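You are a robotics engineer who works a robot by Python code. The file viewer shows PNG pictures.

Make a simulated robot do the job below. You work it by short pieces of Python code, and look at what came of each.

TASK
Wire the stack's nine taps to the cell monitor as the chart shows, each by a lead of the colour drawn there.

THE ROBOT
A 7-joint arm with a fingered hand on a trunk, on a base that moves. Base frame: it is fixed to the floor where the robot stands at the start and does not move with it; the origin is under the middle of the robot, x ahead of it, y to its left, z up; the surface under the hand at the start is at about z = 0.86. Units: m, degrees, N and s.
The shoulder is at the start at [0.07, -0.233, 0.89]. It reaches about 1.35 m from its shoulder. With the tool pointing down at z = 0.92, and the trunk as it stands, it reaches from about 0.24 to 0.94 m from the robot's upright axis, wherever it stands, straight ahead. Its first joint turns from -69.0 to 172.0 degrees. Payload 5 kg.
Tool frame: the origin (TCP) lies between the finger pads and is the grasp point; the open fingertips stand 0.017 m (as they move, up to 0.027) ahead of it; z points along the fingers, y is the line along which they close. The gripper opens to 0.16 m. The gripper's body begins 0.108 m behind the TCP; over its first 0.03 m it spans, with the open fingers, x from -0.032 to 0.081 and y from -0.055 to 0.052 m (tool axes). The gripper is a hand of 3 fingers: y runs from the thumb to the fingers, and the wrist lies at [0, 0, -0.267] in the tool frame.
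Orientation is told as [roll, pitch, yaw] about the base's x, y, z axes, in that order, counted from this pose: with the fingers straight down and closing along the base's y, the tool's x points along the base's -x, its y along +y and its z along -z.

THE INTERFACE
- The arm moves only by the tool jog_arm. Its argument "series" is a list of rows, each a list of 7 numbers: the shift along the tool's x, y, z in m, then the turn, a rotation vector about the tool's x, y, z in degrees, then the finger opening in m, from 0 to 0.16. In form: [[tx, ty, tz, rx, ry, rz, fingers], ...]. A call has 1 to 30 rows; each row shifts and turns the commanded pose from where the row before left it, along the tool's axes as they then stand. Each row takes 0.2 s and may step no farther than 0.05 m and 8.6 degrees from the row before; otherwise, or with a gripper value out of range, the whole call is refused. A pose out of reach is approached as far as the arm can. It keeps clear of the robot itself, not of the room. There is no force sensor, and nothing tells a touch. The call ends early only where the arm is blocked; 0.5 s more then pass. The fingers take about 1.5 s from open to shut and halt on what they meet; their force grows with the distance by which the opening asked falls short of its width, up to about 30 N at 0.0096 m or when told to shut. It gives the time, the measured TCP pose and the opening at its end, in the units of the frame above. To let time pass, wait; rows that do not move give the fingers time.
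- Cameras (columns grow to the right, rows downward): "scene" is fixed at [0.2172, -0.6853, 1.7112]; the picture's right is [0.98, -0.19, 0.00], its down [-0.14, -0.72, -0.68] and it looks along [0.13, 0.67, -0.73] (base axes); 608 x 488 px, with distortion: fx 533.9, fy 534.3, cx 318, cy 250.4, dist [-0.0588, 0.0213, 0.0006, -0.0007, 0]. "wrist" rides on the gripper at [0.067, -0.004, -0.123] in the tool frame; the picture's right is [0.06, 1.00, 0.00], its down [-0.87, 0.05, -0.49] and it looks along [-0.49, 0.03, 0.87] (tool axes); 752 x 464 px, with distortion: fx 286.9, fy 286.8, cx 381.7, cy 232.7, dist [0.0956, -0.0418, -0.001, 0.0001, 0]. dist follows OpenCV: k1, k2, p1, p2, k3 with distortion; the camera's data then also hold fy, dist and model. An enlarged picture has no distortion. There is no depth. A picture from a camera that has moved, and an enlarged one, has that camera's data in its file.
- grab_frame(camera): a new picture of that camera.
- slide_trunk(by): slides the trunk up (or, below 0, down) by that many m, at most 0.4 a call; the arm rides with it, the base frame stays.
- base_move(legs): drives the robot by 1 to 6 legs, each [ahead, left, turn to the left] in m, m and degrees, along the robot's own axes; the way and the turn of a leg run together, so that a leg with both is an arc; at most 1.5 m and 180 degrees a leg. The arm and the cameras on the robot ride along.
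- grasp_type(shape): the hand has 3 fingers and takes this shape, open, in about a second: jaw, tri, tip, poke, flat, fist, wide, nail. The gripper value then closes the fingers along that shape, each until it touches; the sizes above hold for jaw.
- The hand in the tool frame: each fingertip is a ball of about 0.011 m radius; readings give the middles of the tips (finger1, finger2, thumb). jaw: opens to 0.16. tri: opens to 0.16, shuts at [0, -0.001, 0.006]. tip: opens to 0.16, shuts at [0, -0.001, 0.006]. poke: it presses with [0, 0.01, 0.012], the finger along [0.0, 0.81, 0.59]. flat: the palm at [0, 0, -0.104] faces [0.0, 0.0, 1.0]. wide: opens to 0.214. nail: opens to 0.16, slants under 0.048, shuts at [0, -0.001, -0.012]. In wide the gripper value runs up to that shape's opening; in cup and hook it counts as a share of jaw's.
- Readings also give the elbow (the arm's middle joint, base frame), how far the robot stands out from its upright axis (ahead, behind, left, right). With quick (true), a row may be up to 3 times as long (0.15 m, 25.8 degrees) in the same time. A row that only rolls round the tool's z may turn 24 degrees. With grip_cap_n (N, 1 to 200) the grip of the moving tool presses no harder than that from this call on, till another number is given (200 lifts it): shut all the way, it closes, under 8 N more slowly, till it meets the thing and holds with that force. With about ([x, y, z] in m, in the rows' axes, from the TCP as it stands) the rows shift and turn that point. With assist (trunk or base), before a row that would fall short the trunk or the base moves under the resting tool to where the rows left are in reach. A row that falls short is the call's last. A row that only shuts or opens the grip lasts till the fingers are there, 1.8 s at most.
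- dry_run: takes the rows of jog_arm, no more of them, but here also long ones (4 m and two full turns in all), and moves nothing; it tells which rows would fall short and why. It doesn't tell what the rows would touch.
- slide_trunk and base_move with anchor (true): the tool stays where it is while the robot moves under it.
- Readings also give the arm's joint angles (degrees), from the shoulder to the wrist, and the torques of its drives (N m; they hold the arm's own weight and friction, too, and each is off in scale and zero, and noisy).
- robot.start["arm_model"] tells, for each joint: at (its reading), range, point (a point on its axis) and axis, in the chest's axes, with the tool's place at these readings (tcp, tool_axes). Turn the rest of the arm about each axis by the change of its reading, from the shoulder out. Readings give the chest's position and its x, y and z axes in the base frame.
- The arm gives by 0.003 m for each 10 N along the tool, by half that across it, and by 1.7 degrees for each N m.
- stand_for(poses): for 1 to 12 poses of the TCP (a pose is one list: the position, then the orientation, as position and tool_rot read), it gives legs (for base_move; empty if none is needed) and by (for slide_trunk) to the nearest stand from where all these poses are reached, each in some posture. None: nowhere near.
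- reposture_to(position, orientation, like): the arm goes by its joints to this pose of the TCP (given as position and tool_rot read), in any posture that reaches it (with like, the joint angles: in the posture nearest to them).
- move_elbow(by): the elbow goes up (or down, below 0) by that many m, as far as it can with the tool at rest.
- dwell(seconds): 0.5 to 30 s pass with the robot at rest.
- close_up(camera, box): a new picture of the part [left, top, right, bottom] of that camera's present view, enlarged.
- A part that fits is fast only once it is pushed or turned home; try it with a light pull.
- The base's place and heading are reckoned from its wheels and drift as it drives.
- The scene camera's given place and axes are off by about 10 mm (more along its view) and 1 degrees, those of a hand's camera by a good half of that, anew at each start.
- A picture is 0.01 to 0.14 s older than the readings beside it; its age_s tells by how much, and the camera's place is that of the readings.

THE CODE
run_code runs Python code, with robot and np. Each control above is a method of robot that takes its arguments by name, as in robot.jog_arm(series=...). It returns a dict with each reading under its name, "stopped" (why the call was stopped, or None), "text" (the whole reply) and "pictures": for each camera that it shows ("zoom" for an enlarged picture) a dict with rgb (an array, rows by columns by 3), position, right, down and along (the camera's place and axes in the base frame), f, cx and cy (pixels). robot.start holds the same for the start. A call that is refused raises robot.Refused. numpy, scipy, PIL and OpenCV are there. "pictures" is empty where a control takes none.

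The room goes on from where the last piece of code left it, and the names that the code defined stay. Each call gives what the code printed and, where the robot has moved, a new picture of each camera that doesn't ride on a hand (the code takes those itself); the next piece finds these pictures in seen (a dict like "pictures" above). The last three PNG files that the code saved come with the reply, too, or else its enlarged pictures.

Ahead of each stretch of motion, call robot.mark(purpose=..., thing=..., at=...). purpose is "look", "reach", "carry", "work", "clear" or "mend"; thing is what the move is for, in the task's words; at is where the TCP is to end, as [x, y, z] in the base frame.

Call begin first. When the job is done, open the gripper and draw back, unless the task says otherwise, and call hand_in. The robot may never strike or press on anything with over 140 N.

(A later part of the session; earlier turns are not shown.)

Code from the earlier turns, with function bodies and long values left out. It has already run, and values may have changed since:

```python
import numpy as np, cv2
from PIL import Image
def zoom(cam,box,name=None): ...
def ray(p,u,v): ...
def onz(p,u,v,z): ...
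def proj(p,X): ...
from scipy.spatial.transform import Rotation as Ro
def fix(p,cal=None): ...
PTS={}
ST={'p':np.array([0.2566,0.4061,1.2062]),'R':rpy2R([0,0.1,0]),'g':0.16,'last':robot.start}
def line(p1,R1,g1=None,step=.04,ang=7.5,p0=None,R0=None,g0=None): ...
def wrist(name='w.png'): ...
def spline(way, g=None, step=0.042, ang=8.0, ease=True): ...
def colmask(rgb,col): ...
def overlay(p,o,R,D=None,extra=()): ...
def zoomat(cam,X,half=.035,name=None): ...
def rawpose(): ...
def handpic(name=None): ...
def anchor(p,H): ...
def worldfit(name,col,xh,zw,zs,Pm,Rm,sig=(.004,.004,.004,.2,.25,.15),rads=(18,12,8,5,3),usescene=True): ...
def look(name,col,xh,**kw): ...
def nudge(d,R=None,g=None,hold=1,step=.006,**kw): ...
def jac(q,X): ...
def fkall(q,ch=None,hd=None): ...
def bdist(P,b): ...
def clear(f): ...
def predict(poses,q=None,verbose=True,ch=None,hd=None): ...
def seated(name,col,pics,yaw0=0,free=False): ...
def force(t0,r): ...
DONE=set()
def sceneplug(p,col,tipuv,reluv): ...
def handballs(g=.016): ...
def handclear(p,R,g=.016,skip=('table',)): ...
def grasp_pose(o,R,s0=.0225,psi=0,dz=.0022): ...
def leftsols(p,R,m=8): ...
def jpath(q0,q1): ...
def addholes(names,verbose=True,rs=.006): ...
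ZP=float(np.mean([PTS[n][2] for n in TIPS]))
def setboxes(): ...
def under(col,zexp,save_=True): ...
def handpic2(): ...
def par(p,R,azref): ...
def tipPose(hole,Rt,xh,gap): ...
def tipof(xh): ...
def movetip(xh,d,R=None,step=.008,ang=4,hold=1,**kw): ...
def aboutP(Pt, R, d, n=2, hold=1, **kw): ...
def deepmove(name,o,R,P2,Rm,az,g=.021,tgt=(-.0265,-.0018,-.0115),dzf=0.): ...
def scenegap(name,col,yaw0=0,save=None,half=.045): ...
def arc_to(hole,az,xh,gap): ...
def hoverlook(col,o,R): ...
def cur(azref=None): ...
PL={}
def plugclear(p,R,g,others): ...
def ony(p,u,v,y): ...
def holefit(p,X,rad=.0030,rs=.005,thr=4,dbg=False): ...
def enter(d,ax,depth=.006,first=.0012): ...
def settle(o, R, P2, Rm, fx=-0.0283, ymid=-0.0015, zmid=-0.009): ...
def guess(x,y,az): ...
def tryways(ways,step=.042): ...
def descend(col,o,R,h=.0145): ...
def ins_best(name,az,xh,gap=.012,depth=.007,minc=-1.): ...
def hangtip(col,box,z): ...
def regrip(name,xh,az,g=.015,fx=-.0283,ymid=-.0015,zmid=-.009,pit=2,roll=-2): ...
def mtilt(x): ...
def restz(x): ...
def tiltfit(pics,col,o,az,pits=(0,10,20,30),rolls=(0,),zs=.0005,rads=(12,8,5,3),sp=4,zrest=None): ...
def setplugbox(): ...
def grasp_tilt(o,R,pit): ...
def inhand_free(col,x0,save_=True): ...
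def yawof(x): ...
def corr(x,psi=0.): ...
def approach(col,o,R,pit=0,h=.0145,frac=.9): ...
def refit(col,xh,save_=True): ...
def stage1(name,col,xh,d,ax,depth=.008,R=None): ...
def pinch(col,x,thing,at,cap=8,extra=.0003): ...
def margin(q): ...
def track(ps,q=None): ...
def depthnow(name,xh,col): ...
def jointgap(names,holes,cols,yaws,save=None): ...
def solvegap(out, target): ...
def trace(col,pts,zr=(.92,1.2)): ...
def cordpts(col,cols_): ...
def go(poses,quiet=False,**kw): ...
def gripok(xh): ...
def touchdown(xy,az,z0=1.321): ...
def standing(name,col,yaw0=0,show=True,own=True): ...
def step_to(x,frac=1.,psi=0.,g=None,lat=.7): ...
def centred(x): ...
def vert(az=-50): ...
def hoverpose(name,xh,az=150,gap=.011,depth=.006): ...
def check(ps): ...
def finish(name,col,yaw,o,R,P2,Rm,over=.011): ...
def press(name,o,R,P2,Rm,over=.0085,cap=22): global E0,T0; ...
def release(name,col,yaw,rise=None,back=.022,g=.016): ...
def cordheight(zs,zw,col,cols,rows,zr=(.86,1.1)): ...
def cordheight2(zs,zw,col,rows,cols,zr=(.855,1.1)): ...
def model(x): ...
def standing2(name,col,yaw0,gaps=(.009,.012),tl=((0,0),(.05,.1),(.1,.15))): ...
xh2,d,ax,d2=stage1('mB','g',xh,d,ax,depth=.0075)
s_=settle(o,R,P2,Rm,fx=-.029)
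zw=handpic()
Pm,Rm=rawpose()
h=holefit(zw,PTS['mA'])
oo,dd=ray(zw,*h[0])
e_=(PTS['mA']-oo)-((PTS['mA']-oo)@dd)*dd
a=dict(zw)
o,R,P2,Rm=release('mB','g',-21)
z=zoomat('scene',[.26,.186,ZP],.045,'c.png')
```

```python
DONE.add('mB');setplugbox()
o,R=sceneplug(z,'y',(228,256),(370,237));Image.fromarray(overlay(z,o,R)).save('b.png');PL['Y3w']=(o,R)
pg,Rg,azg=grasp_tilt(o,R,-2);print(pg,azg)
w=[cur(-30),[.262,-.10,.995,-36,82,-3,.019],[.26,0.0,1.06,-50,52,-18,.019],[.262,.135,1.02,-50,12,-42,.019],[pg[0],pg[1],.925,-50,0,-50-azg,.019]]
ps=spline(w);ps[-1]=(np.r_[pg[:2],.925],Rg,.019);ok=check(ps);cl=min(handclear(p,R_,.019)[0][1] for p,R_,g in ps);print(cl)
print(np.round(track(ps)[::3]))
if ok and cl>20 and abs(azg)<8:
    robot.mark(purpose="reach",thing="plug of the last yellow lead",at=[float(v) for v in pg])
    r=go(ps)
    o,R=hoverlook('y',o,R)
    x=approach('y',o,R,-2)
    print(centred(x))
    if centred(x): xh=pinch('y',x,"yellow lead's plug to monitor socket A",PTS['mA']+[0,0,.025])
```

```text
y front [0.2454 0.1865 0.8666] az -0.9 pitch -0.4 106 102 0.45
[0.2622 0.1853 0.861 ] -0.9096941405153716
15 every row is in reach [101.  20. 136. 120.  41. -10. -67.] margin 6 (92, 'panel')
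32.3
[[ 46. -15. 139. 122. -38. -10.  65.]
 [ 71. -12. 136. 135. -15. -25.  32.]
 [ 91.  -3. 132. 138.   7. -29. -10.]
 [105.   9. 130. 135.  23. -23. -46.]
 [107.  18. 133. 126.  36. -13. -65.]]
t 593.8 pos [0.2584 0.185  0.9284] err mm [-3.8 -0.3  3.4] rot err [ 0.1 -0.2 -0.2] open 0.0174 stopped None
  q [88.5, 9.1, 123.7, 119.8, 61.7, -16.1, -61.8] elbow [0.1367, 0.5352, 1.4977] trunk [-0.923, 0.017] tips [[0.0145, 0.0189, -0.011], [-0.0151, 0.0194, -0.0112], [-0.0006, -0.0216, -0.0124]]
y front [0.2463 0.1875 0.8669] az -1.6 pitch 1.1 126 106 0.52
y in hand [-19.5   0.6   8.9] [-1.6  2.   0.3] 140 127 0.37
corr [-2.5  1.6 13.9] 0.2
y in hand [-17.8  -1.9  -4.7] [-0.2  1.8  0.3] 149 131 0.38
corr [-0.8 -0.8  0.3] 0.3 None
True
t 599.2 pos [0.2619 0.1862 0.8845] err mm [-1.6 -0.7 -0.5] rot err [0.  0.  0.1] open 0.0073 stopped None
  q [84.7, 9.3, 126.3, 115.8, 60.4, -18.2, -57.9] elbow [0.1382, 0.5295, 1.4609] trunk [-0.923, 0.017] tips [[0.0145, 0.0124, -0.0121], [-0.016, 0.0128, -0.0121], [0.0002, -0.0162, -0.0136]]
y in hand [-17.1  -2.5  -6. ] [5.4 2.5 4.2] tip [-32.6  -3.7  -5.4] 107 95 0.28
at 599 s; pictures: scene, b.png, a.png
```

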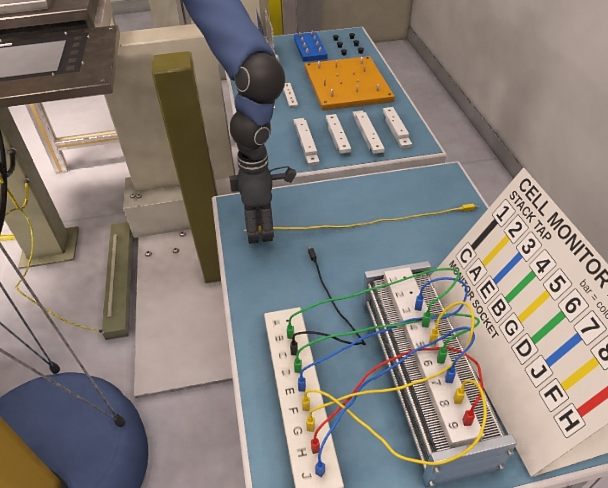

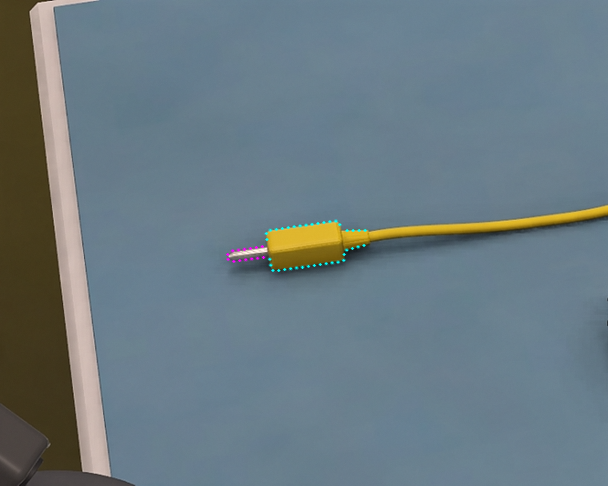

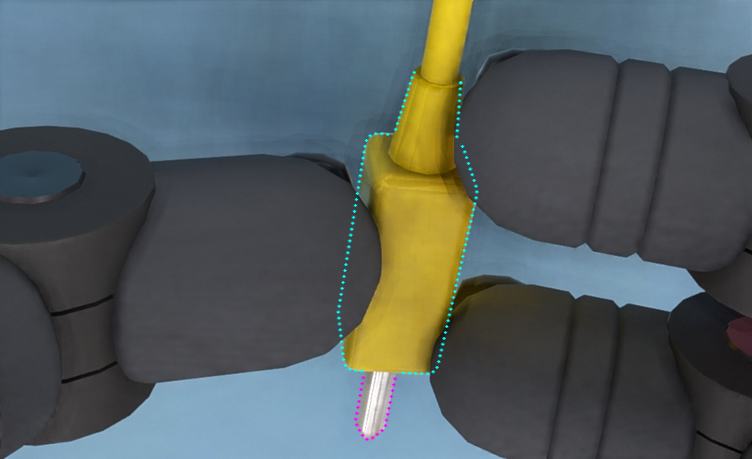

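```python
c=vert(-50);print(c)
w=[c,[.28,.205,1.04,-50,0,-44,0],[.31,.25,1.21,-50,0,-30,0],[.315,.28,1.30,-50,0,-16,0]]
ps=spline(w,ease=False)
w2=[[*ps[-1][0],-50,0,-16,0],[.31,.293,1.335,-50,0,-8,0],[.305,.30,1.375,-50,0,0,0]]
ps2=spline(w2,step=.013)
if check(ps+ps2):
    r=go(ps+ps2);ST['last']=robot.dwell(seconds=2.5)
    for i in range(3):
        t=hangtip('y',(250,160,380,240),.94);print(None if t is None else np.round(t,3))
    xh=refit('y',xh)
    ph,Rh,e=hoverpose('mA',xh);print(e)
```

```text
[0.2634525881430862, 0.18688191893358264, 0.8850227385913008, -50, 0, -48.44784916802763, 0.0]
18 every row is in reach [126.  -9.  99. 123.  67.  28.  -5.] margin 14 (165, 'table')
t 603.2 pos [0.3031 0.2993 1.3744] err mm [-1.9 -0.7 -0.6] rot err [-0.  -0.1 -0.1] open 0.0064 stopped None
  q [124.5, -8.9, 96.9, 123.5, 68.8, 27.0, -5.5] elbow [-0.0507, 0.5414, 1.8459] trunk [-0.923, 0.017] tips [[0.0145, 0.0124, -0.0121], [-0.016, 0.0128, -0.0121], [-0.0002, -0.0158, -0.0128]]
[0.348 0.241 0.94 ]
[0.347 0.239 0.94 ]
[0.346 0.237 0.94 ]
y in hand [-17.3  -2.8  -6. ] [4.7 0.8 5. ] tip [-32.8  -4.1  -5.8] 116 98 0.29
tilt 0.1 pitch 0.5 roll -5.0 [('monitor', 2.1), ('mB', 7.3), ('mC', 35.6)]
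[0.2866456661958959, -0.0873549642502975, 0.9501783085436045, -30.0, 89.5, -5.0, 0.0]
at 607 s; pictures: scene, a.png
```

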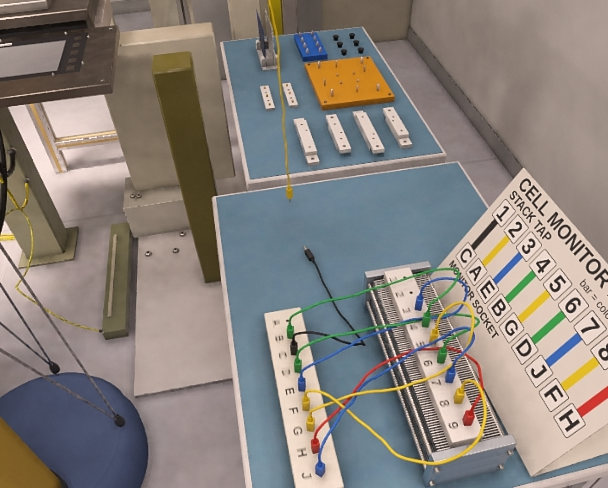

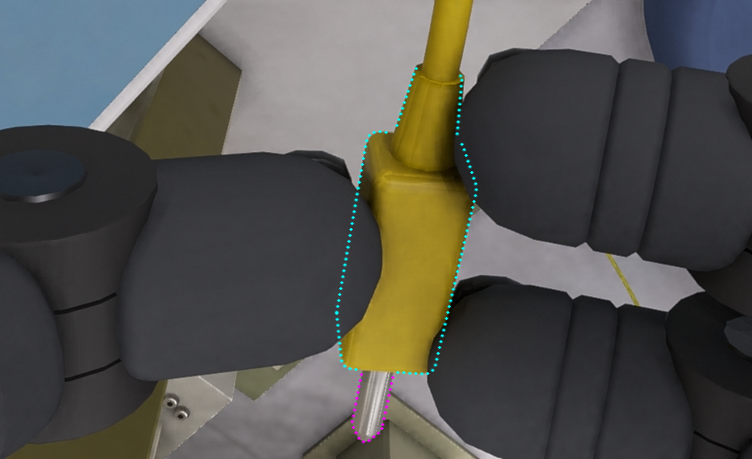

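```python
P,w0=touchdown((.30,.30),-50)
w=[w0,[.295,.175,1.215,-56,30,0,0],[.29,.03,1.10,-50,64,-2,0],[.288,-.06,1.005,-34,86,e[5],0],e[:6]+[0]]
ps=spline(w);print(min(handclear(p,R_,.007)[0][1] for p,R_,g in ps))
if check(P+ps):
    robot.mark(purpose="carry",thing="yellow lead's plug to monitor socket A",at=[float(v) for v in ph])
    r=go(P+ps+[ps[-1]])
    xh,d,ax=look('mA','y',xh,sig=(.001,.001,.001,.1,.05,.1))
```

```text
9.7
19 every row is in reach [ 35. -21. 128. 114. -32.   2.  65.] margin 2 (52, 'table')
t 611.9 pos [ 0.287  -0.086   0.9493] err mm [ 0.4  1.4 -0.9] rot err [-0.1 -0.2  0.1] open 0.0051 stopped None
  q [42.0, -14.7, 137.9, 113.7, -43.8, -0.7, 60.6] elbow [-0.1656, 0.4648, 1.106] trunk [-0.923, 0.017] tips [[0.0156, 0.0121, -0.0121], [-0.016, 0.0128, -0.0121], [0.0006, -0.0148, -0.0126]]
hand [-18.2  -3.7  -5.6] [ 6.1 -2.2  8.7] (wrist only [-17.7  -3.8  -6.1] [ 5.4 -1.9  8.6] ) 110 103 0.27 anchor [ 0.  -2.5  1.6] sd [0.1 0.  0.1]
tip-hole mm [ 2.   3.5 10.7] front-hole [ 2.1  2.3 26.3] lean deg [ 0.7 -4.6] tcp [ 0.288  -0.0886  0.9504]
at 613 s; pictures: scene, a.png, b.png
```

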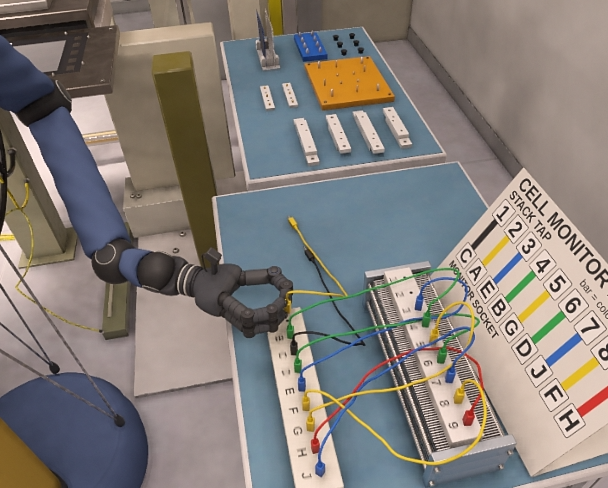

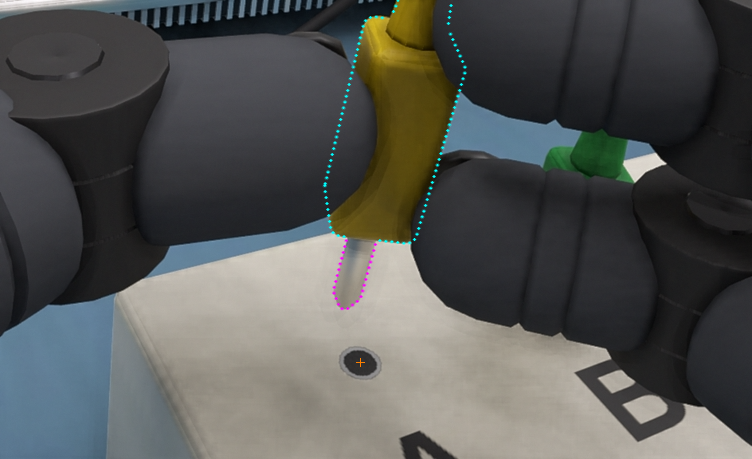

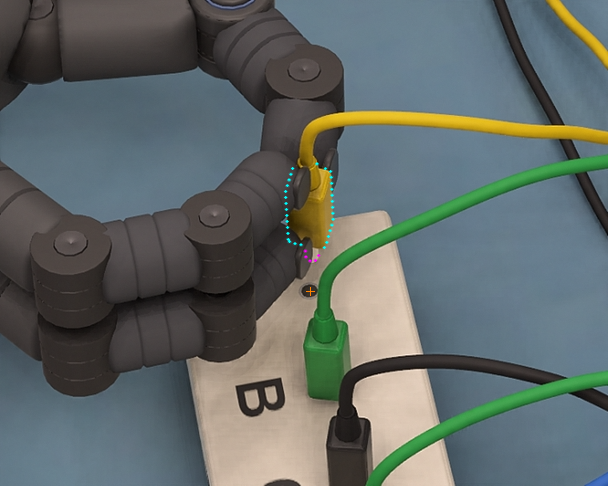

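```python
def rectify(p,c,half,res=.00008):
    g=np.arange(-half,half,res);X,Y=np.meshgrid(c[0]+g,c[1]+g);U=proj(p,np.c_[X.ravel(),Y.ravel(),np.full(X.size,c[2])]).astype(np.float32)
    im=cv2.remap(p['rgb'].astype(np.float32).mean(2),U[:,0].reshape(X.shape),U[:,1].reshape(X.shape),cv2.INTER_LINEAR,borderValue=0)
    return im
def widepic(): return fix(zoom('wrist',[300,245,500,368]))
def holeanchor(p,name):
    h=holefit(p,PTS[name]);o,d=ray(p,*h[0]);return (PTS[name]-o)-((PTS[name]-o)@d)*d,h[1]
def lmk(p,c,half): 
    im=np.log(rectify(p,c,half)+10);return (cv2.GaussianBlur(im,(0,0),1.5)-cv2.GaussianBlur(im,(0,0),12)).astype(np.float32)
def letteranchor(name,p=None):
    c,T=LM[name];p=widepic() if p is None else p;res=.00008
    I=lmk(p,c,.0135);M=cv2.matchTemplate(I,T,cv2.TM_CCOEFF_NORMED);_,sc,_,(u,v)=cv2.minMaxLoc(M)
    s=np.r_[(np.array([u,v])-(np.array(I.shape[::-1])-T.shape[::-1])/2)*res,0]
    X=c+s;d=X-p['position'];d/=np.linalg.norm(d);e=-s+(s@d)*d
    return e,sc
LM={}
p=widepic();e_,q=holeanchor(p,'mA');print(e_*1000,q);p['position']=p['position']+e_
c=PTS['mA']+[-.0225,0,0]
im=rectify(p,c,.02);Image.fromarray(np.clip(im,0,255).astype(np.uint8)).save('c.png');Image.fromarray(p['rgb']).save('b.png')
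```

```text
[-0.0156 -2.5887  1.6186] 1.0
at 613 s; pictures: c.png, b.png
```

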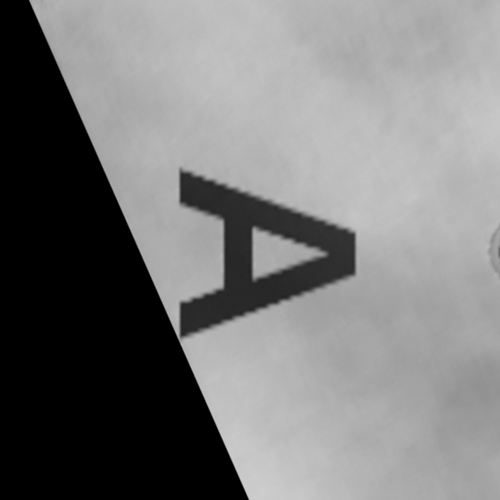

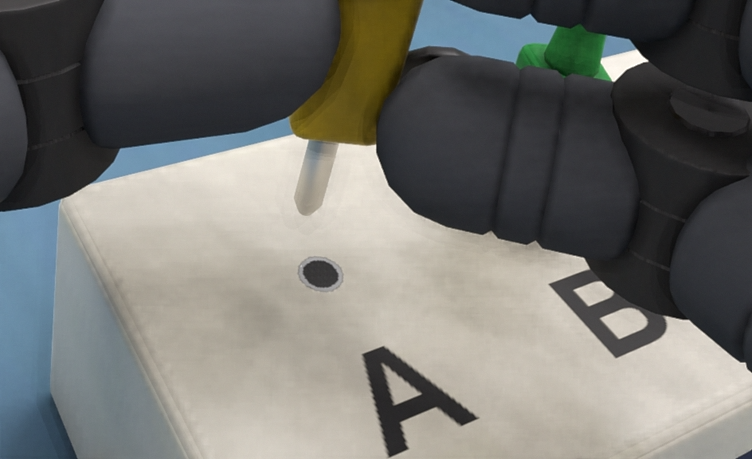

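```python
c=PTS['mA']+[-.018,0,0];LM['mA']=(c,lmk(p,c,.0065));print(letteranchor('mA'),e_)
def standingL(name,col,yaw0):
    H=PTS[name];zw=handpic();Pm,Rm=rawpose();zs=zoomat('scene',H+[0,0,.018],.035)
    e,sc=letteranchor(name);a=dict(zw);a['position']=zw['position']+e;P2=Pm+e
    o,R=seated(name,col,[a,zs] if col!='k' else [a],yaw0,free=True)
    print('letter anchor',np.round(e*1000,1),round(sc,2),'plug in tool',np.round(Rm.T@(o-P2)*1000,1),np.round(np.degrees(Ro.from_matrix(Rm.T@R).as_rotvec()),1),'tcp',P2)
    Image.fromarray(overlay(a,o,R,extra=[H])).save('a.png');Image.fromarray(overlay(zs,o,R,extra=[H])).save('b.png')
    return o,R,P2,Rm
_,Rn=ins_best('mA',150,xh,depth=.0065,minc=0.)
xh2,d,ax,d2=stage1('mA','y',xh,d,ax,depth=.0075,R=Rn)
```

```text
(array([-0.    , -0.0026,  0.0016]), 0.9622037410736084) [-0.     -0.0026  0.0016]
tilt 0.1 pitch -2.5 roll -8.5 [('monitor', 3.9), ('mB', 7.7), ('mC', 36.1)]
hand [-18.   -3.4  -5.7] [ 5.8 -2.3  8.7] (wrist only [-18.1  -3.4  -5.6] [ 6.  -2.5  8.8] ) 109 102 0.4 anchor [ 0.  -1.3  1. ] sd [0.1 0.1 0.1]
tip-hole mm [-0.9 -0.1  2.4] front-hole [-0.8 -0.2 18. ] lean deg [ 0.2 -0.1] tcp [ 0.2851 -0.0894  0.9422]
t 614.6 pos [ 0.2841 -0.0872  0.9321] err mm [-1.   1.1 -0.7] rot err [-0. -0. -0.] open 0.0049 stopped None
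  q [40.1, -14.7, 138.0, 109.9, -45.0, 4.4, 56.3] elbow [-0.1738, 0.4524, 1.0931] trunk [-0.923, 0.017] tips [[0.0152, 0.0129, -0.0124], [-0.016, 0.0128, -0.0121], [0.0006, -0.0148, -0.0126]]
  force on hand N [1.2 0.4 2.2]
hand [-17.5  -3.5  -5.6] [ 6.3 -2.2  9.5] tip-hole [-1.   0.6 -7.2] lean [-0.3 -0.9] anchor [-0.6 -1.6  0.7] 54 49
at 615 s; pictures: scene, b.png, a.png
```

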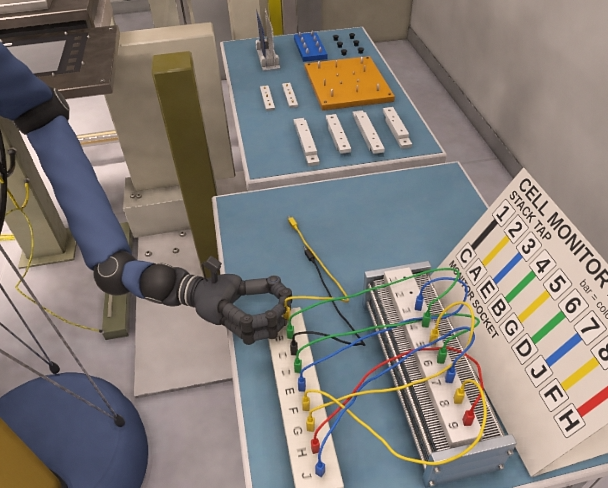

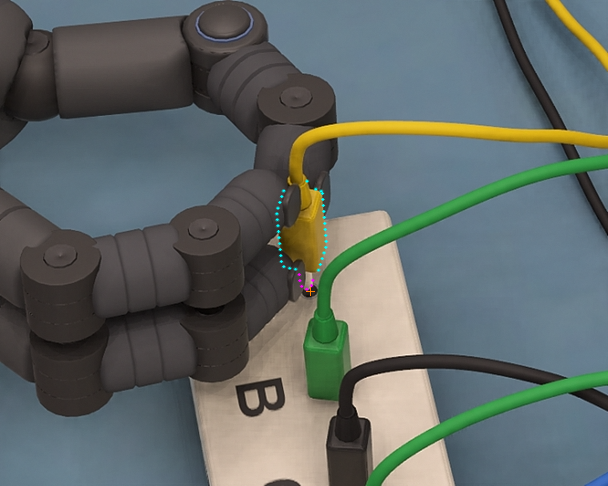

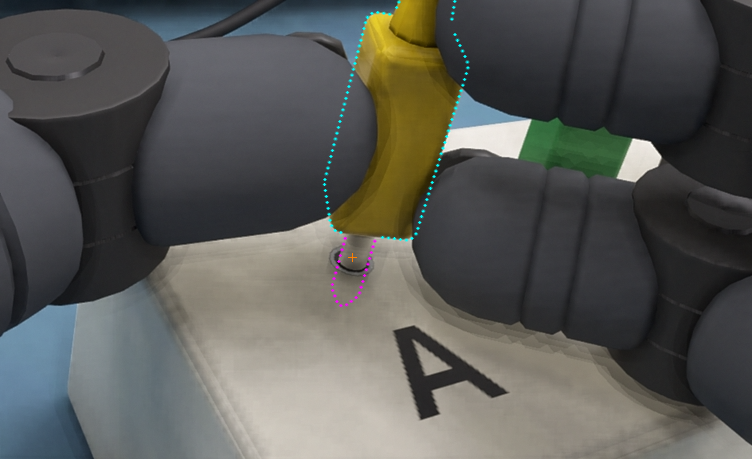

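```python
r=go(regrip('mA',xh2,150,fx=-.029,ymid=-.0007,zmid=-.008,pit=5,roll=-2))
o,R,P2,Rm=standingL('mA','y',-24);s_=settle(o,R,P2,Rm,fx=-.029);print(handclear(P2,Rm,.014),s_*1000)
if np.abs(s_).max()<.0035 and .006<o[2]-PTS['mA'][2]<.011:
    F,tr=press('mA',o,R,P2,Rm,over=.012)
    o,R,P2,Rm=standingL('mA','y',-22)
```

```text
move [ 3.5 -1.9 10.4] [('mB', 5.5), ('monitor', 12.3)]
t 616.3 pos [ 0.2876 -0.0899  0.9409] err mm [-1.   0.3 -2.3] rot err [ 0.2  0.1 -0.3] open 0.014 stopped None
  q [43.4, -13.7, 138.9, 115.3, -42.8, -6.9, 63.5] elbow [-0.153, 0.4737, 1.1135] trunk [-0.923, 0.017] tips [[0.0157, 0.0178, -0.0101], [-0.0158, 0.0177, -0.011], [-0.0004, -0.0196, -0.013]]
mA gap mm 8.34 yaw -22 tilt [3.  1.1] off [-0.05 -0.11] 130 124 0.25 sd 0.21
letter anchor [ 0.8 -1.   1. ] 0.97 plug in tool [-27.5  -1.9  -5.8] [8.  3.  3.8] tcp [ 0.2887 -0.0918  0.9409]
[('mB', 5.1), ('monitor', 10.4), ('mC', 33.2)] [ 1.5644 -2.0323  1.3466]
t 620.0 pos [ 0.288  -0.091   0.9331] err mm [-1.6 -0.5  8.9] rot err [-0.2 -0.1 -0.4] open 0.0016 stopped None
  q [42.7, -13.5, 138.5, 113.7, -42.4, -6.0, 62.7] elbow [-0.1537, 0.4697, 1.1082] trunk [-0.923, 0.017] tips [[0.015, 0.0057, -0.0117], [-0.0143, 0.0134, -0.0121], [0.0001, -0.0155, -0.0127]]
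  force on hand N [-2.4  3.4 29.2]
gap 8.3 travel [ -1.8   4.2 -10.5] yield 9.8
mA gap mm 0.21 yaw -21 tilt [ 1.2 -0.6] off [-0.1  -0.15] 73 66 0.43 sd 0.23
letter anchor [-0.2 -3.   1.6] 0.96 plug in tool [-27.5  -3.3  -7.5] [9.7 5.  2.9] tcp [ 0.2892 -0.0933  0.9328]
at 620 s; pictures: scene, c.png, a.png, b.png
```

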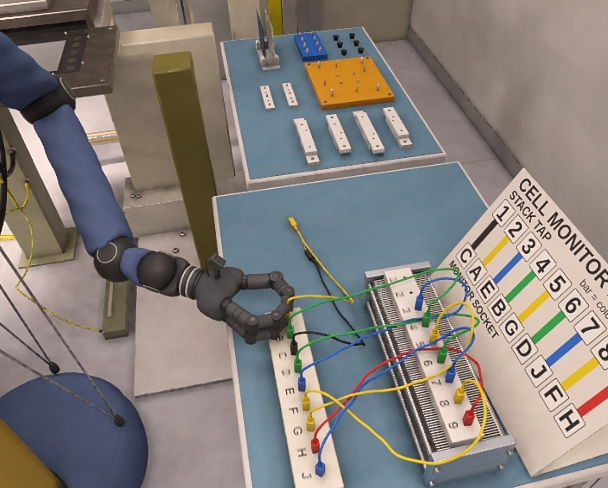

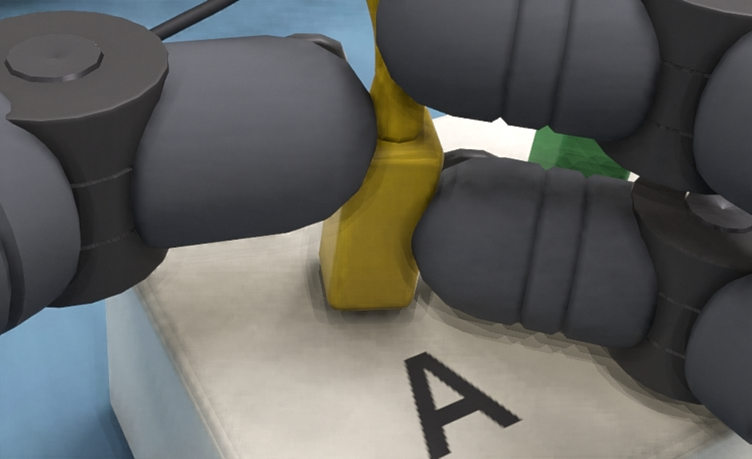

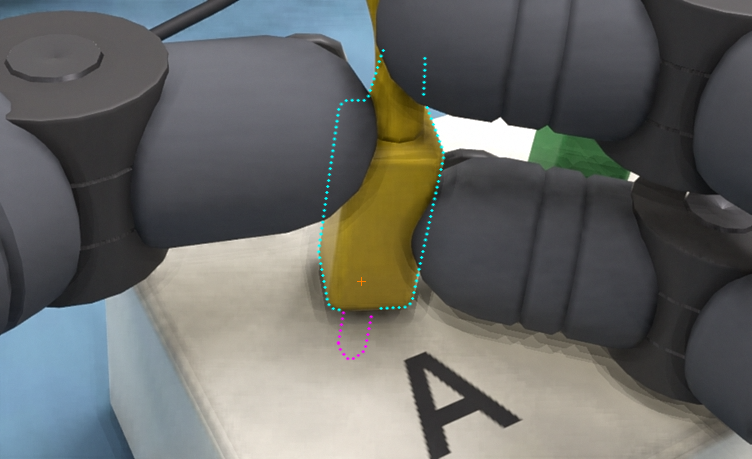

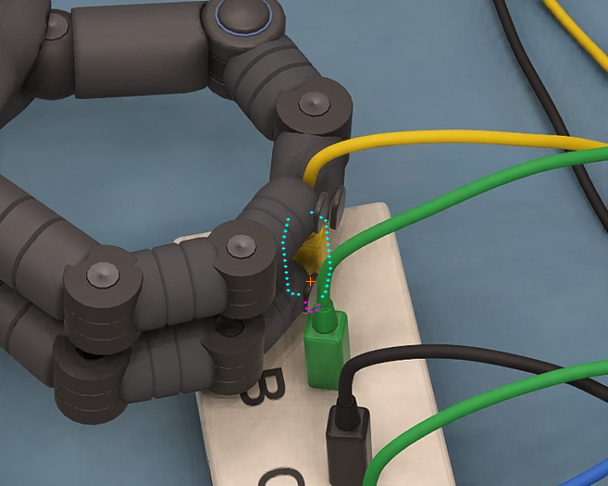

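```python
release('mA','y',-21)
o,R,P2,Rm=standingL('mA','y',-21)
z=fix(zoom('scene',[260,200,400,312],'c.png'));pw=wrist('b.png')
```

```text
rise 11.3
  force on hand N [0.5 2.1 3.2]
mA gap mm 0.16 yaw -20 tilt [ 2.7 -0.5] off [-0.26 -0.42] 126 66 1.02 sd 0.19
anchors [] plug in tool [-35.1  -2.6  15.8] [10.4  4.5  4.2] tcp [ 0.2701 -0.0815  0.9423]
mA gap mm 0.15 yaw -21 tilt [ 1.2 -0.4] off [-0.06 -0.13] 130 121 0.24 sd 0.16
letter anchor [ 0.7 -0.9  1.1] 0.97 plug in tool [-35.3  -2.   16.1] [9.2 5.1 2.8] tcp [ 0.2704 -0.0805  0.9425]
at 623 s; pictures: scene, a.png, c.png, b.png
```

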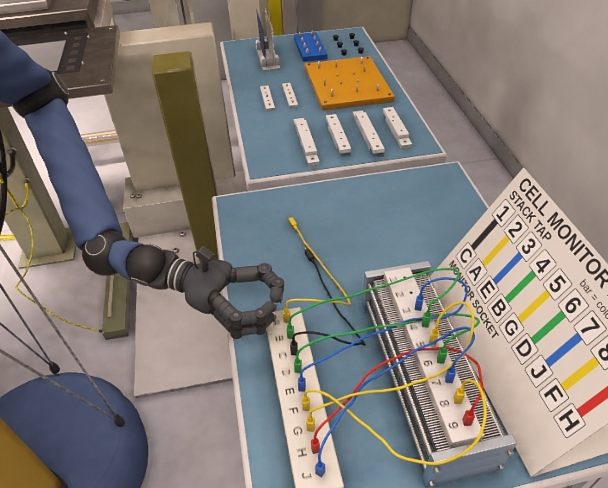

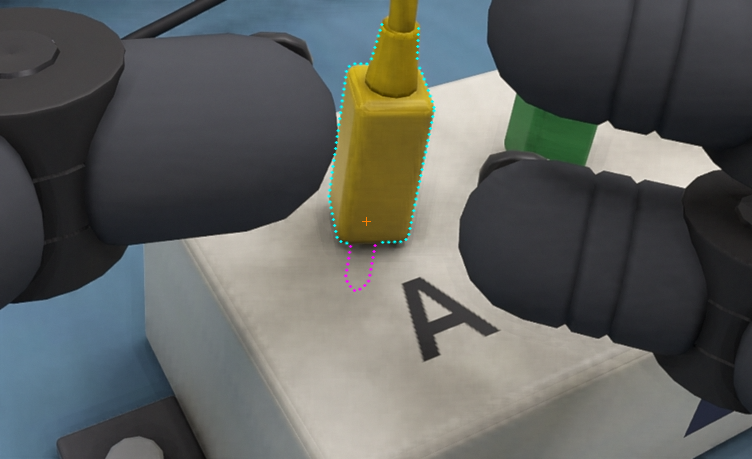

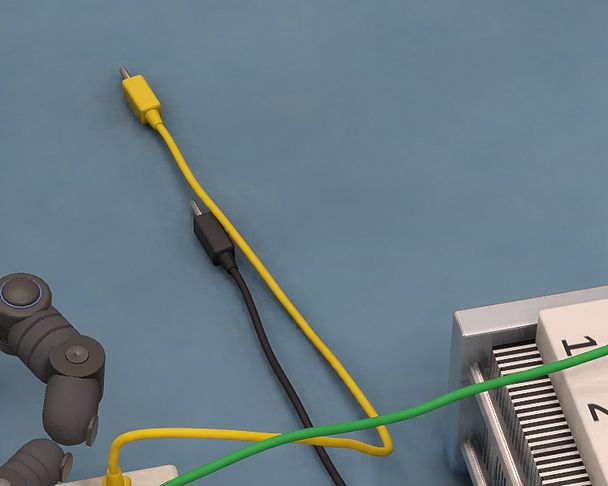

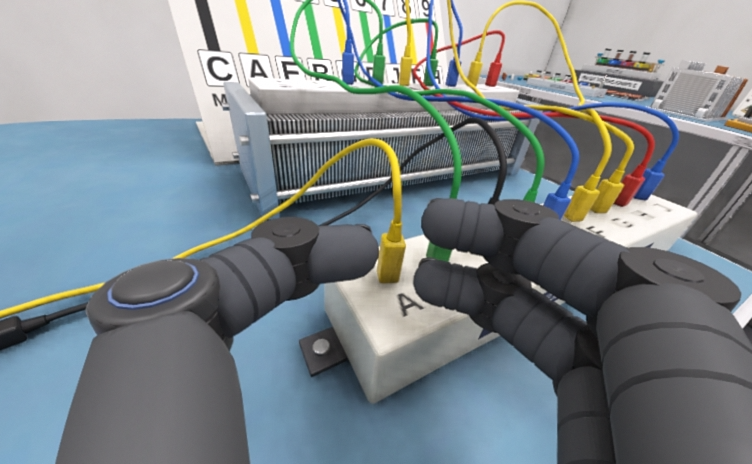

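```python
DONE.add('mA');setplugbox()
zs=fix(zoom('scene',[330,235,470,347],'b.png'));zw=fix(zoom('wrist',[270,0,480,130],'c.png'))
cordheight(zs,zw,'g',range(20,520,35),(110,270),zr=(.95,1.06))
zz=zoomat('scene',[.345,.21,ZP],.04);print(proj(zz,onz(z,123,68,ZP)),proj(zz,onz(z,158,126,ZP)))
o,R=sceneplug(zz,'y',proj(zz,onz(z,123,68,ZP))[0],proj(zz,onz(z,158,126,ZP))[0]);Image.fromarray(overlay(zz,o,R)).save('a.png');PL['Y3b']=(o,R)
pg,Rg,azg=grasp_tilt(o,R,-2);print(pg,azg)
```

```text
55 268 [[0.378, -0.117, 0.985], [0.377, -0.12, 0.989], [0.376, -0.126, 0.997], [0.369, -0.149, 1.026]]
90 263 [[0.393, -0.116, 0.983], [0.392, -0.12, 0.989], [0.388, -0.132, 1.004], [0.383, -0.149, 1.025]]
125 251 [[0.408, -0.113, 0.983], [0.406, -0.121, 0.993], [0.403, -0.13, 1.005], [0.401, -0.137, 1.013], [0.399, -0.142, 1.02]]
160 237 [[0.423, -0.111, 0.985], [0.415, -0.134, 1.015], [0.412, -0.142, 1.025]]
195 227 [[0.439, -0.108, 0.985], [0.428, -0.138, 1.022], [0.425, -0.145, 1.031]]
230 218 [[0.454, -0.107, 0.984], [0.44, -0.141, 1.027], [0.438, -0.147, 1.034]]
265 208 [[0.47, -0.104, 0.983], [0.466, -0.115, 0.997], [0.452, -0.147, 1.037]]
300 197 [[0.485, -0.103, 0.985], [0.479, -0.118, 1.004]]
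335 185 [[0.5, -0.103, 0.989], [0.492, -0.12, 1.011]]
370 173 [[0.514, -0.105, 0.995], [0.504, -0.124, 1.018]]
405 160 [[0.526, -0.11, 1.005], [0.517, -0.126, 1.026]]
440 153 [[0.537, -0.116, 1.013], [0.529, -0.129, 1.03]]
475 148 [[0.548, -0.122, 1.021], [0.542, -0.132, 1.033], [0.541, -0.135, 1.036]]
510 145 [[0.557, -0.133, 1.032], [0.554, -0.137, 1.037]]
[[279.2619 195.9238]] [[327.6627 276.1307]]
y front [0.3413 0.2267 0.8666] az -78.3 pitch 2.3 66 66 0.25
[0.3437 0.2101 0.8611] -78.27014386165928
at 623 s; pictures: b.png, c.png, a.png
```

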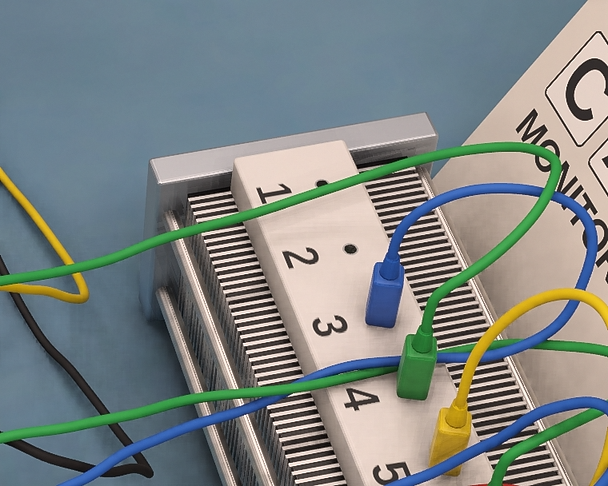

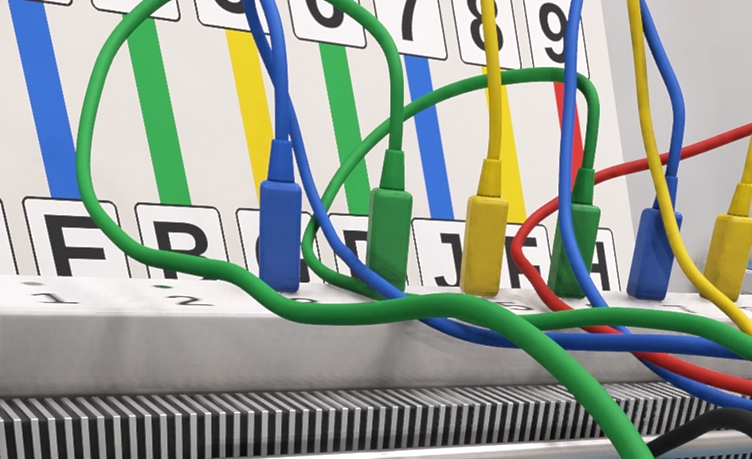

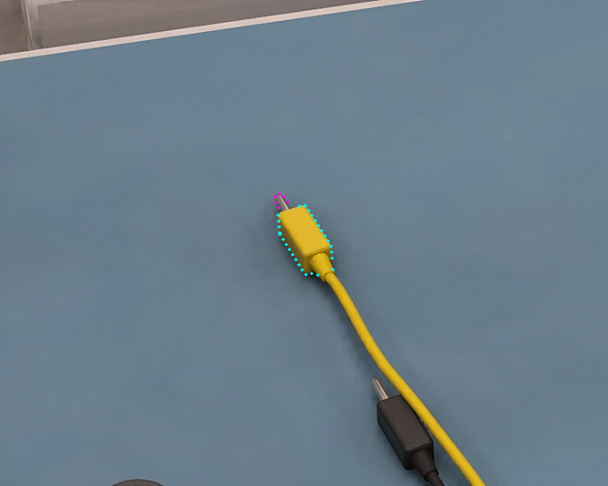

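```python
w=[cur(-30),[.262,-.06,.995,-36,82,-2,.019],[.285,.04,1.06,-52,55,0,.019],[.33,.165,1.02,azg+4,14,0,.019],[pg[0],pg[1],.925,azg,-2,0,.019]]
ps=spline(w);ok=check(ps);cl=min(handclear(p,R_,.019)[0][1] for p,R_,g in ps);print(cl)
if ok and cl>20:
    robot.mark(purpose="reach",thing="free plug of the yellow lead from socket A",at=[float(v) for v in pg])
    r=go(ps)
    o,R=hoverlook('y',o,R)
    x=approach('y',o,R,-2)
    print(centred(x))
    if centred(x): xh=pinch('y',x,"yellow lead's plug to tap 2",PTS['s2']+[0,0,.025])
```

```text
15 every row is in reach [105.  25. 138. 111.  36.  -4.  12.] margin 6 (85, 'panel')
31.5
t 626.1 pos [0.341  0.2096 0.922 ] err mm [-2.7 -0.5 -3. ] rot err [0.1 0.  0.1] open 0.0184 stopped None
  q [90.7, 13.7, 125.4, 109.7, 57.7, -11.7, 20.2] elbow [0.1686, 0.5042, 1.5272] trunk [-0.923, 0.017] tips [[0.0148, 0.0199, -0.0105], [-0.0144, 0.0201, -0.0121], [-0.0004, -0.0204, -0.013]]
y front [0.3409 0.2271 0.8669] az -78.4 pitch 2.6 122 111 0.52
y in hand [-19.5   1.7  10.8] [-2.4  5.2  0.1] 135 118 0.5
corr [-2.6  2.7 15.8] -0.0
y in hand [-16.8  -0.5  -2.2] [-1.4  4.5  0.2] 142 127 0.36
corr [0.2 0.6 2.8] 0.2 None
True
t 631.2 pos [0.3425 0.2108 0.885 ] err mm [-0.9 -1.7 -0.4] rot err [0.1 0.  0.2] open 0.0077 stopped None
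  q [87.6, 14.1, 127.7, 106.6, 56.4, -13.4, 22.5] elbow [0.1741, 0.5012, 1.4958] trunk [-0.925, 0.015] tips [[0.0154, 0.0135, -0.0124], [-0.0148, 0.0128, -0.0123], [0.0003, -0.0157, -0.0138]]
y in hand [-16.9  -2.5  -5.8] [5.7 5.5 4.6] tip [-32.4  -3.9  -4.4] 101 91 0.36
at 631 s; pictures: scene, a.png
```

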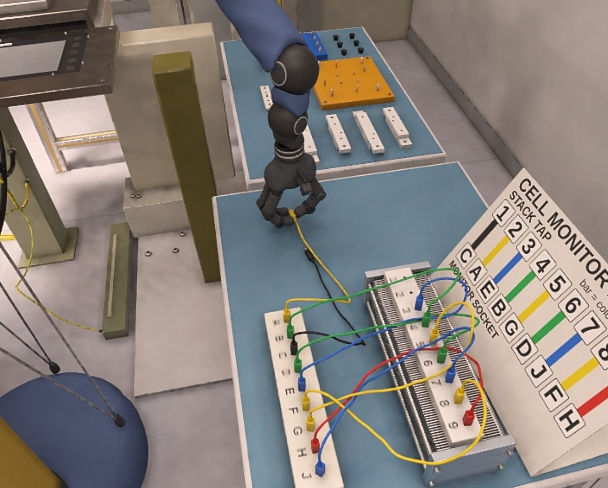

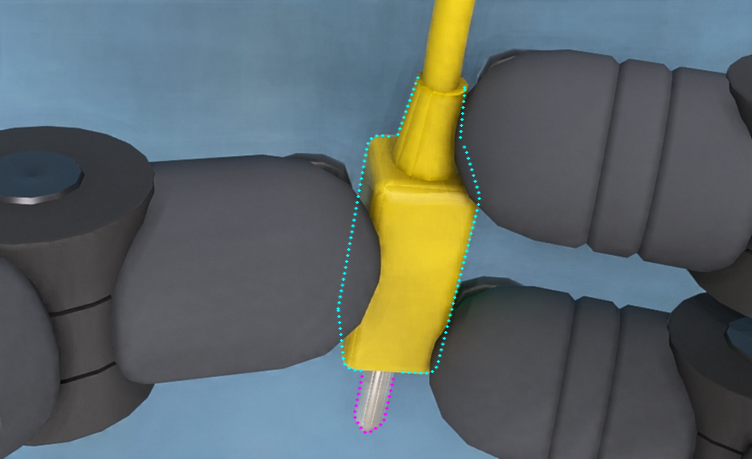

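```python
ph,Rh,e=hoverpose('s2',xh);print(e)
w=[cur(-78),[.348,.165,.98,-78,14,0,0],[.37,.065,1.08,-77,54,0,0],[.412,-.04,1.10,-64,80,-2,0],[.468,-.11,1.075,-42,e[4],e[5],0],[e[0],e[1]-.002,e[2]+.022,*e[3:6],0]]
ps=spline(w);ok=check(ps);cl=min(handclear(p,R_,.007)[0][1] for p,R_,g in ps);print(cl)
if ok and cl>8:
    robot.mark(purpose="carry",thing="yellow lead's plug to tap 2",at=[float(v) for v in ph])
    r=go(ps+[ps[-1]])
    zs=fix(zoom('scene',[350,235,490,347],'b.png'));zw=fix(zoom('wrist',[280,210,520,358],'c.png'))
```

```text
tilt 0.3 pitch 5.5 roll -5.0 [('strip', 2.6), ('s3', 6.8), ('stack', 16.6)]
[0.5079947969532609, -0.1240936070589945, 1.014046249577602, -30.0, 84.5, -4.999999999999999, 0.0]
17 every row is in reach [ 33.  -5. 108. 108. -14. -16.  56.] margin 12 (71, 'stack')
13.5
t 635.2 pos [ 0.506  -0.1262  1.0354] err mm [-2.  -0.1 -0.6] rot err [ 0.2 -0.2 -0.2] open 0.0076 stopped None
  q [33.1, -4.7, 106.8, 108.8, -12.4, -16.8, 56.6] elbow [-0.093, 0.3738, 1.0586] trunk [-0.925, 0.015] tips [[0.0154, 0.0135, -0.0124], [-0.0148, 0.0128, -0.0123], [0.0003, -0.0157, -0.0138]]
at 636 s; pictures: scene, b.png, c.png
```

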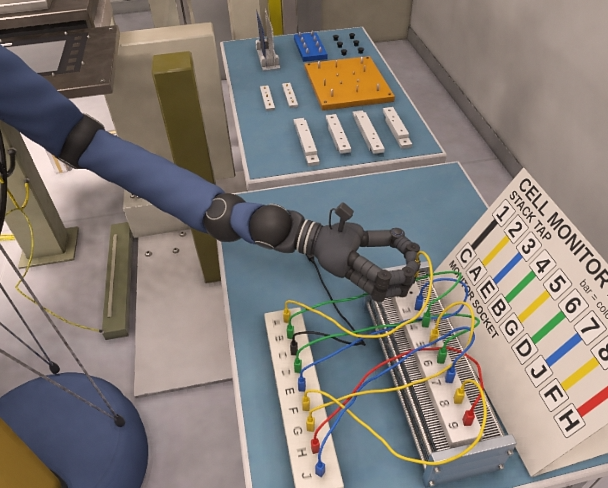

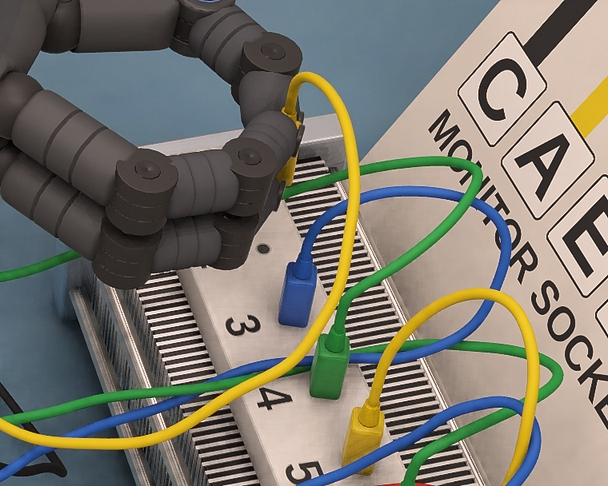

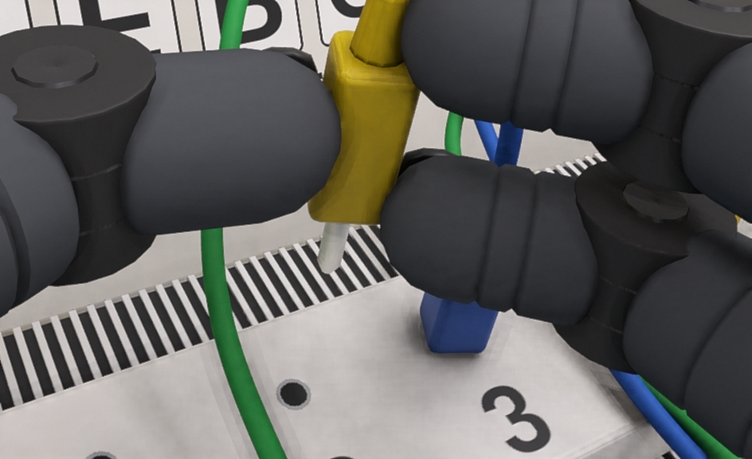

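```python
r=go(line(ph+[0,-.002,0],Rh,step=.012)+[(ph+[0,-.002,0],Rh,0.)],quiet=True)
xh,d,ax=look('s2','y',xh,sig=(.001,.001,.001,.1,.05,.1))
z=zoomat('scene',PTS['s2']+[0,0,.01],.04,'c.png')
```

```text
hand [-16.5  -2.8  -5.7] [5.1 5.9 5.2] (wrist only [-16.7  -2.8  -5.6] [5.3 5.7 5.3] ) 91 78 0.29 anchor [-0.3 -2.6  1.2] sd [0.2 0.1 0.2]
tip-hole mm [ 1.3 -1.   9.2] front-hole [ 1.1 -1.2 24.8] lean deg [-0.5 -0.7] tcp [ 0.5087 -0.1287  1.0114]
at 637 s; pictures: scene, a.png, b.png, c.png
```

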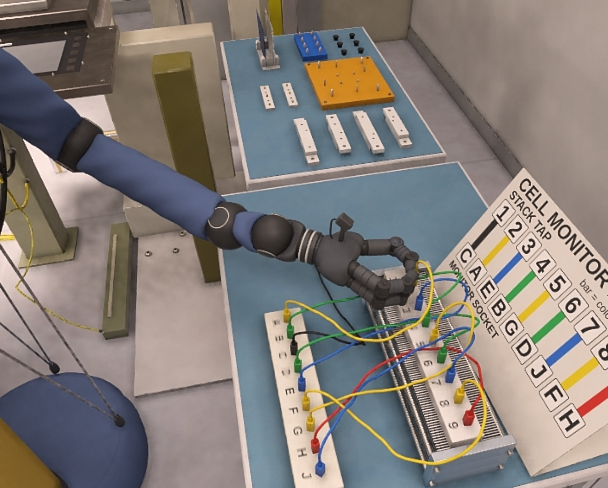

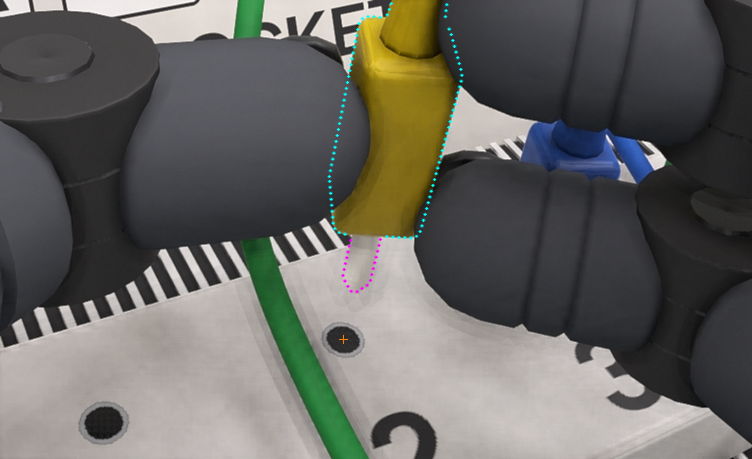

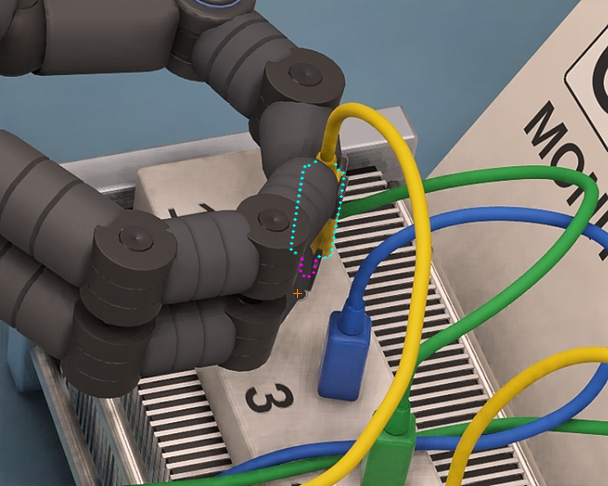

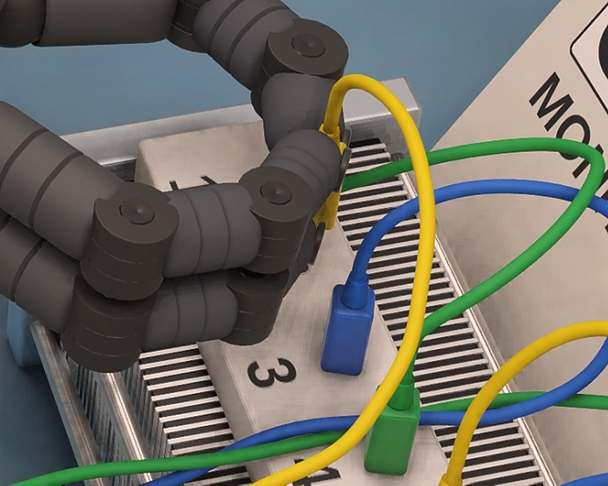

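```python
def cordline(name,col,rows,cols,zs_=(.9723,.98,.988)):
    zw=handpic();e_,q=holeanchor(zw,name);zw['position']=zw['position']+e_;Mw=colmask(zw['rgb'],col)
    zs=zoomat('scene',PTS[name]+[0,0,.01],.04);Ms=cv2.GaussianBlur(colmask(zs['rgb'],col),(0,0),3)
    for v in rows:
        m=Mw[v,cols[0]:cols[1]]
        if m.sum()<4: continue
        u=(m*np.arange(len(m))).sum()/m.sum()+cols[0]
        zz=np.arange(.971,1.03,.0005);P=np.array([onz(zw,u,v,z_) for z_ in zz]);U=proj(zs,P)
        val=cv2.remap(Ms,U[:,0].astype(np.float32)[None],U[:,1].astype(np.float32)[None],cv2.INTER_LINEAR)[0]
        print(v,round(u),'w',round(float((m>.5).sum())),[np.round((onz(zw,u,v,z_)-PTS[name])*1000,1).tolist() for z_ in zs_],np.round((P[np.argmax(val)]-PTS[name])*1000,1),round(float(val.max()),2))
cordline('s2','g',(10,30,245,280,320,360,400,440),(200,400))
```

```text
10 250 w 26 [[83.9, -23.3, 1.8], [73.1, -17.6, 9.5], [61.8, -11.6, 17.5]] [ 69.5 -15.7  12. ] 0.98
30 247 w 26 [[77.0, -19.6, 1.8], [66.6, -14.1, 9.5], [55.9, -8.5, 17.5]] [ 68.  -14.9   8.5] 0.99
245 256 w 30 [[20.6, 4.8, 1.8], [13.9, 8.6, 9.5], [7.0, 12.6, 17.5]] [21.7  4.1  0.5] 0.0
280 267 w 31 [[13.2, 6.3, 1.8], [7.1, 10.0, 9.5], [0.7, 14.0, 17.5]] [14.3  5.7  0.5] 0.0
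320 283 w 32 [[5.3, 7.5, 1.8], [-0.3, 11.2, 9.5], [-6.2, 15.0, 17.5]] [6.3 6.9 0.5] 0.0
360 301 w 35 [[-2.2, 8.4, 1.8], [-7.3, 12.0, 9.5], [-12.6, 15.7, 17.5]] [-1.3  7.8  0.5] 0.0
400 320 w 36 [[-9.2, 9.0, 1.8], [-13.9, 12.5, 9.5], [-18.7, 16.3, 17.5]] [-8.4  8.4  0.5] 0.0
440 340 w 37 [[-15.8, 9.4, 1.8], [-20.0, 13.0, 9.5], [-24.4, 16.7, 17.5]] [-15.    8.8   0.5] 0.0
at 637 s; pictures: 1720_zoom.png, 1722_zoom.png
```

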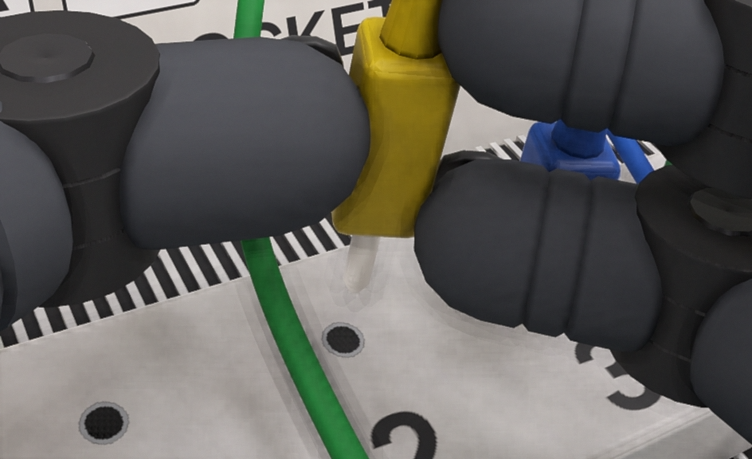

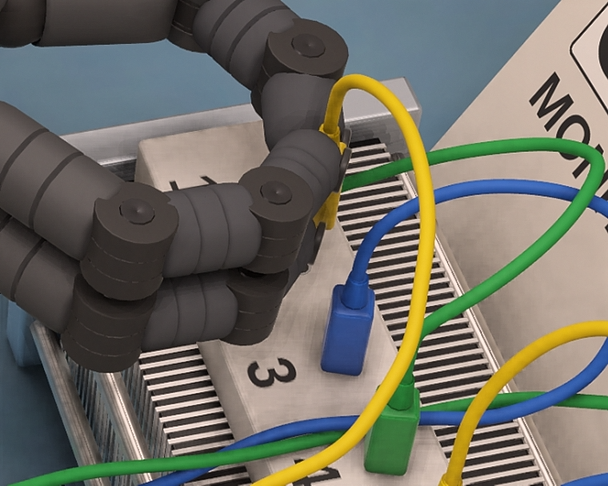

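```python
xh2,d,ax,d2=stage1('s2','y',xh,d,ax,depth=.0075)
```

```text
hand [-16.4  -2.8  -5.9] [5.  5.3 5.3] (wrist only [-16.7  -2.8  -5.6] [5.3 5.3 5.3] ) 90 78 0.28 anchor [ 0.5 -1.8  1.4] sd [0.2 0.1 0.2]
tip-hole mm [-0.8  0.   3.1] front-hole [-0.8 -0.2 18.7] lean deg [-0.2 -0.9] tcp [ 0.5069 -0.1278  1.0052]
t 638.1 pos [ 0.5081 -0.1261  0.9971] err mm [ 0.6 -1.1  0.1] rot err [ 0.2  0.  -0.3] open 0.0076 stopped None
  q [32.0, -4.9, 107.8, 104.9, -13.3, -12.9, 57.1] elbow [-0.0999, 0.368, 1.052] trunk [-0.925, 0.015] tips [[0.0154, 0.0135, -0.0124], [-0.0148, 0.0128, -0.0123], [0.0003, -0.0157, -0.0138]]
  force on hand N [-2.   1.   3.5]
hand [-16.3  -2.6  -5.8] [4.9 5.4 5. ] tip-hole [ 0.8 -0.2 -5.5] lean [ 0.  -0.7] anchor [ 0.9 -2.7  1.4] 55 51
at 638 s; pictures: scene, b.png, a.png
```

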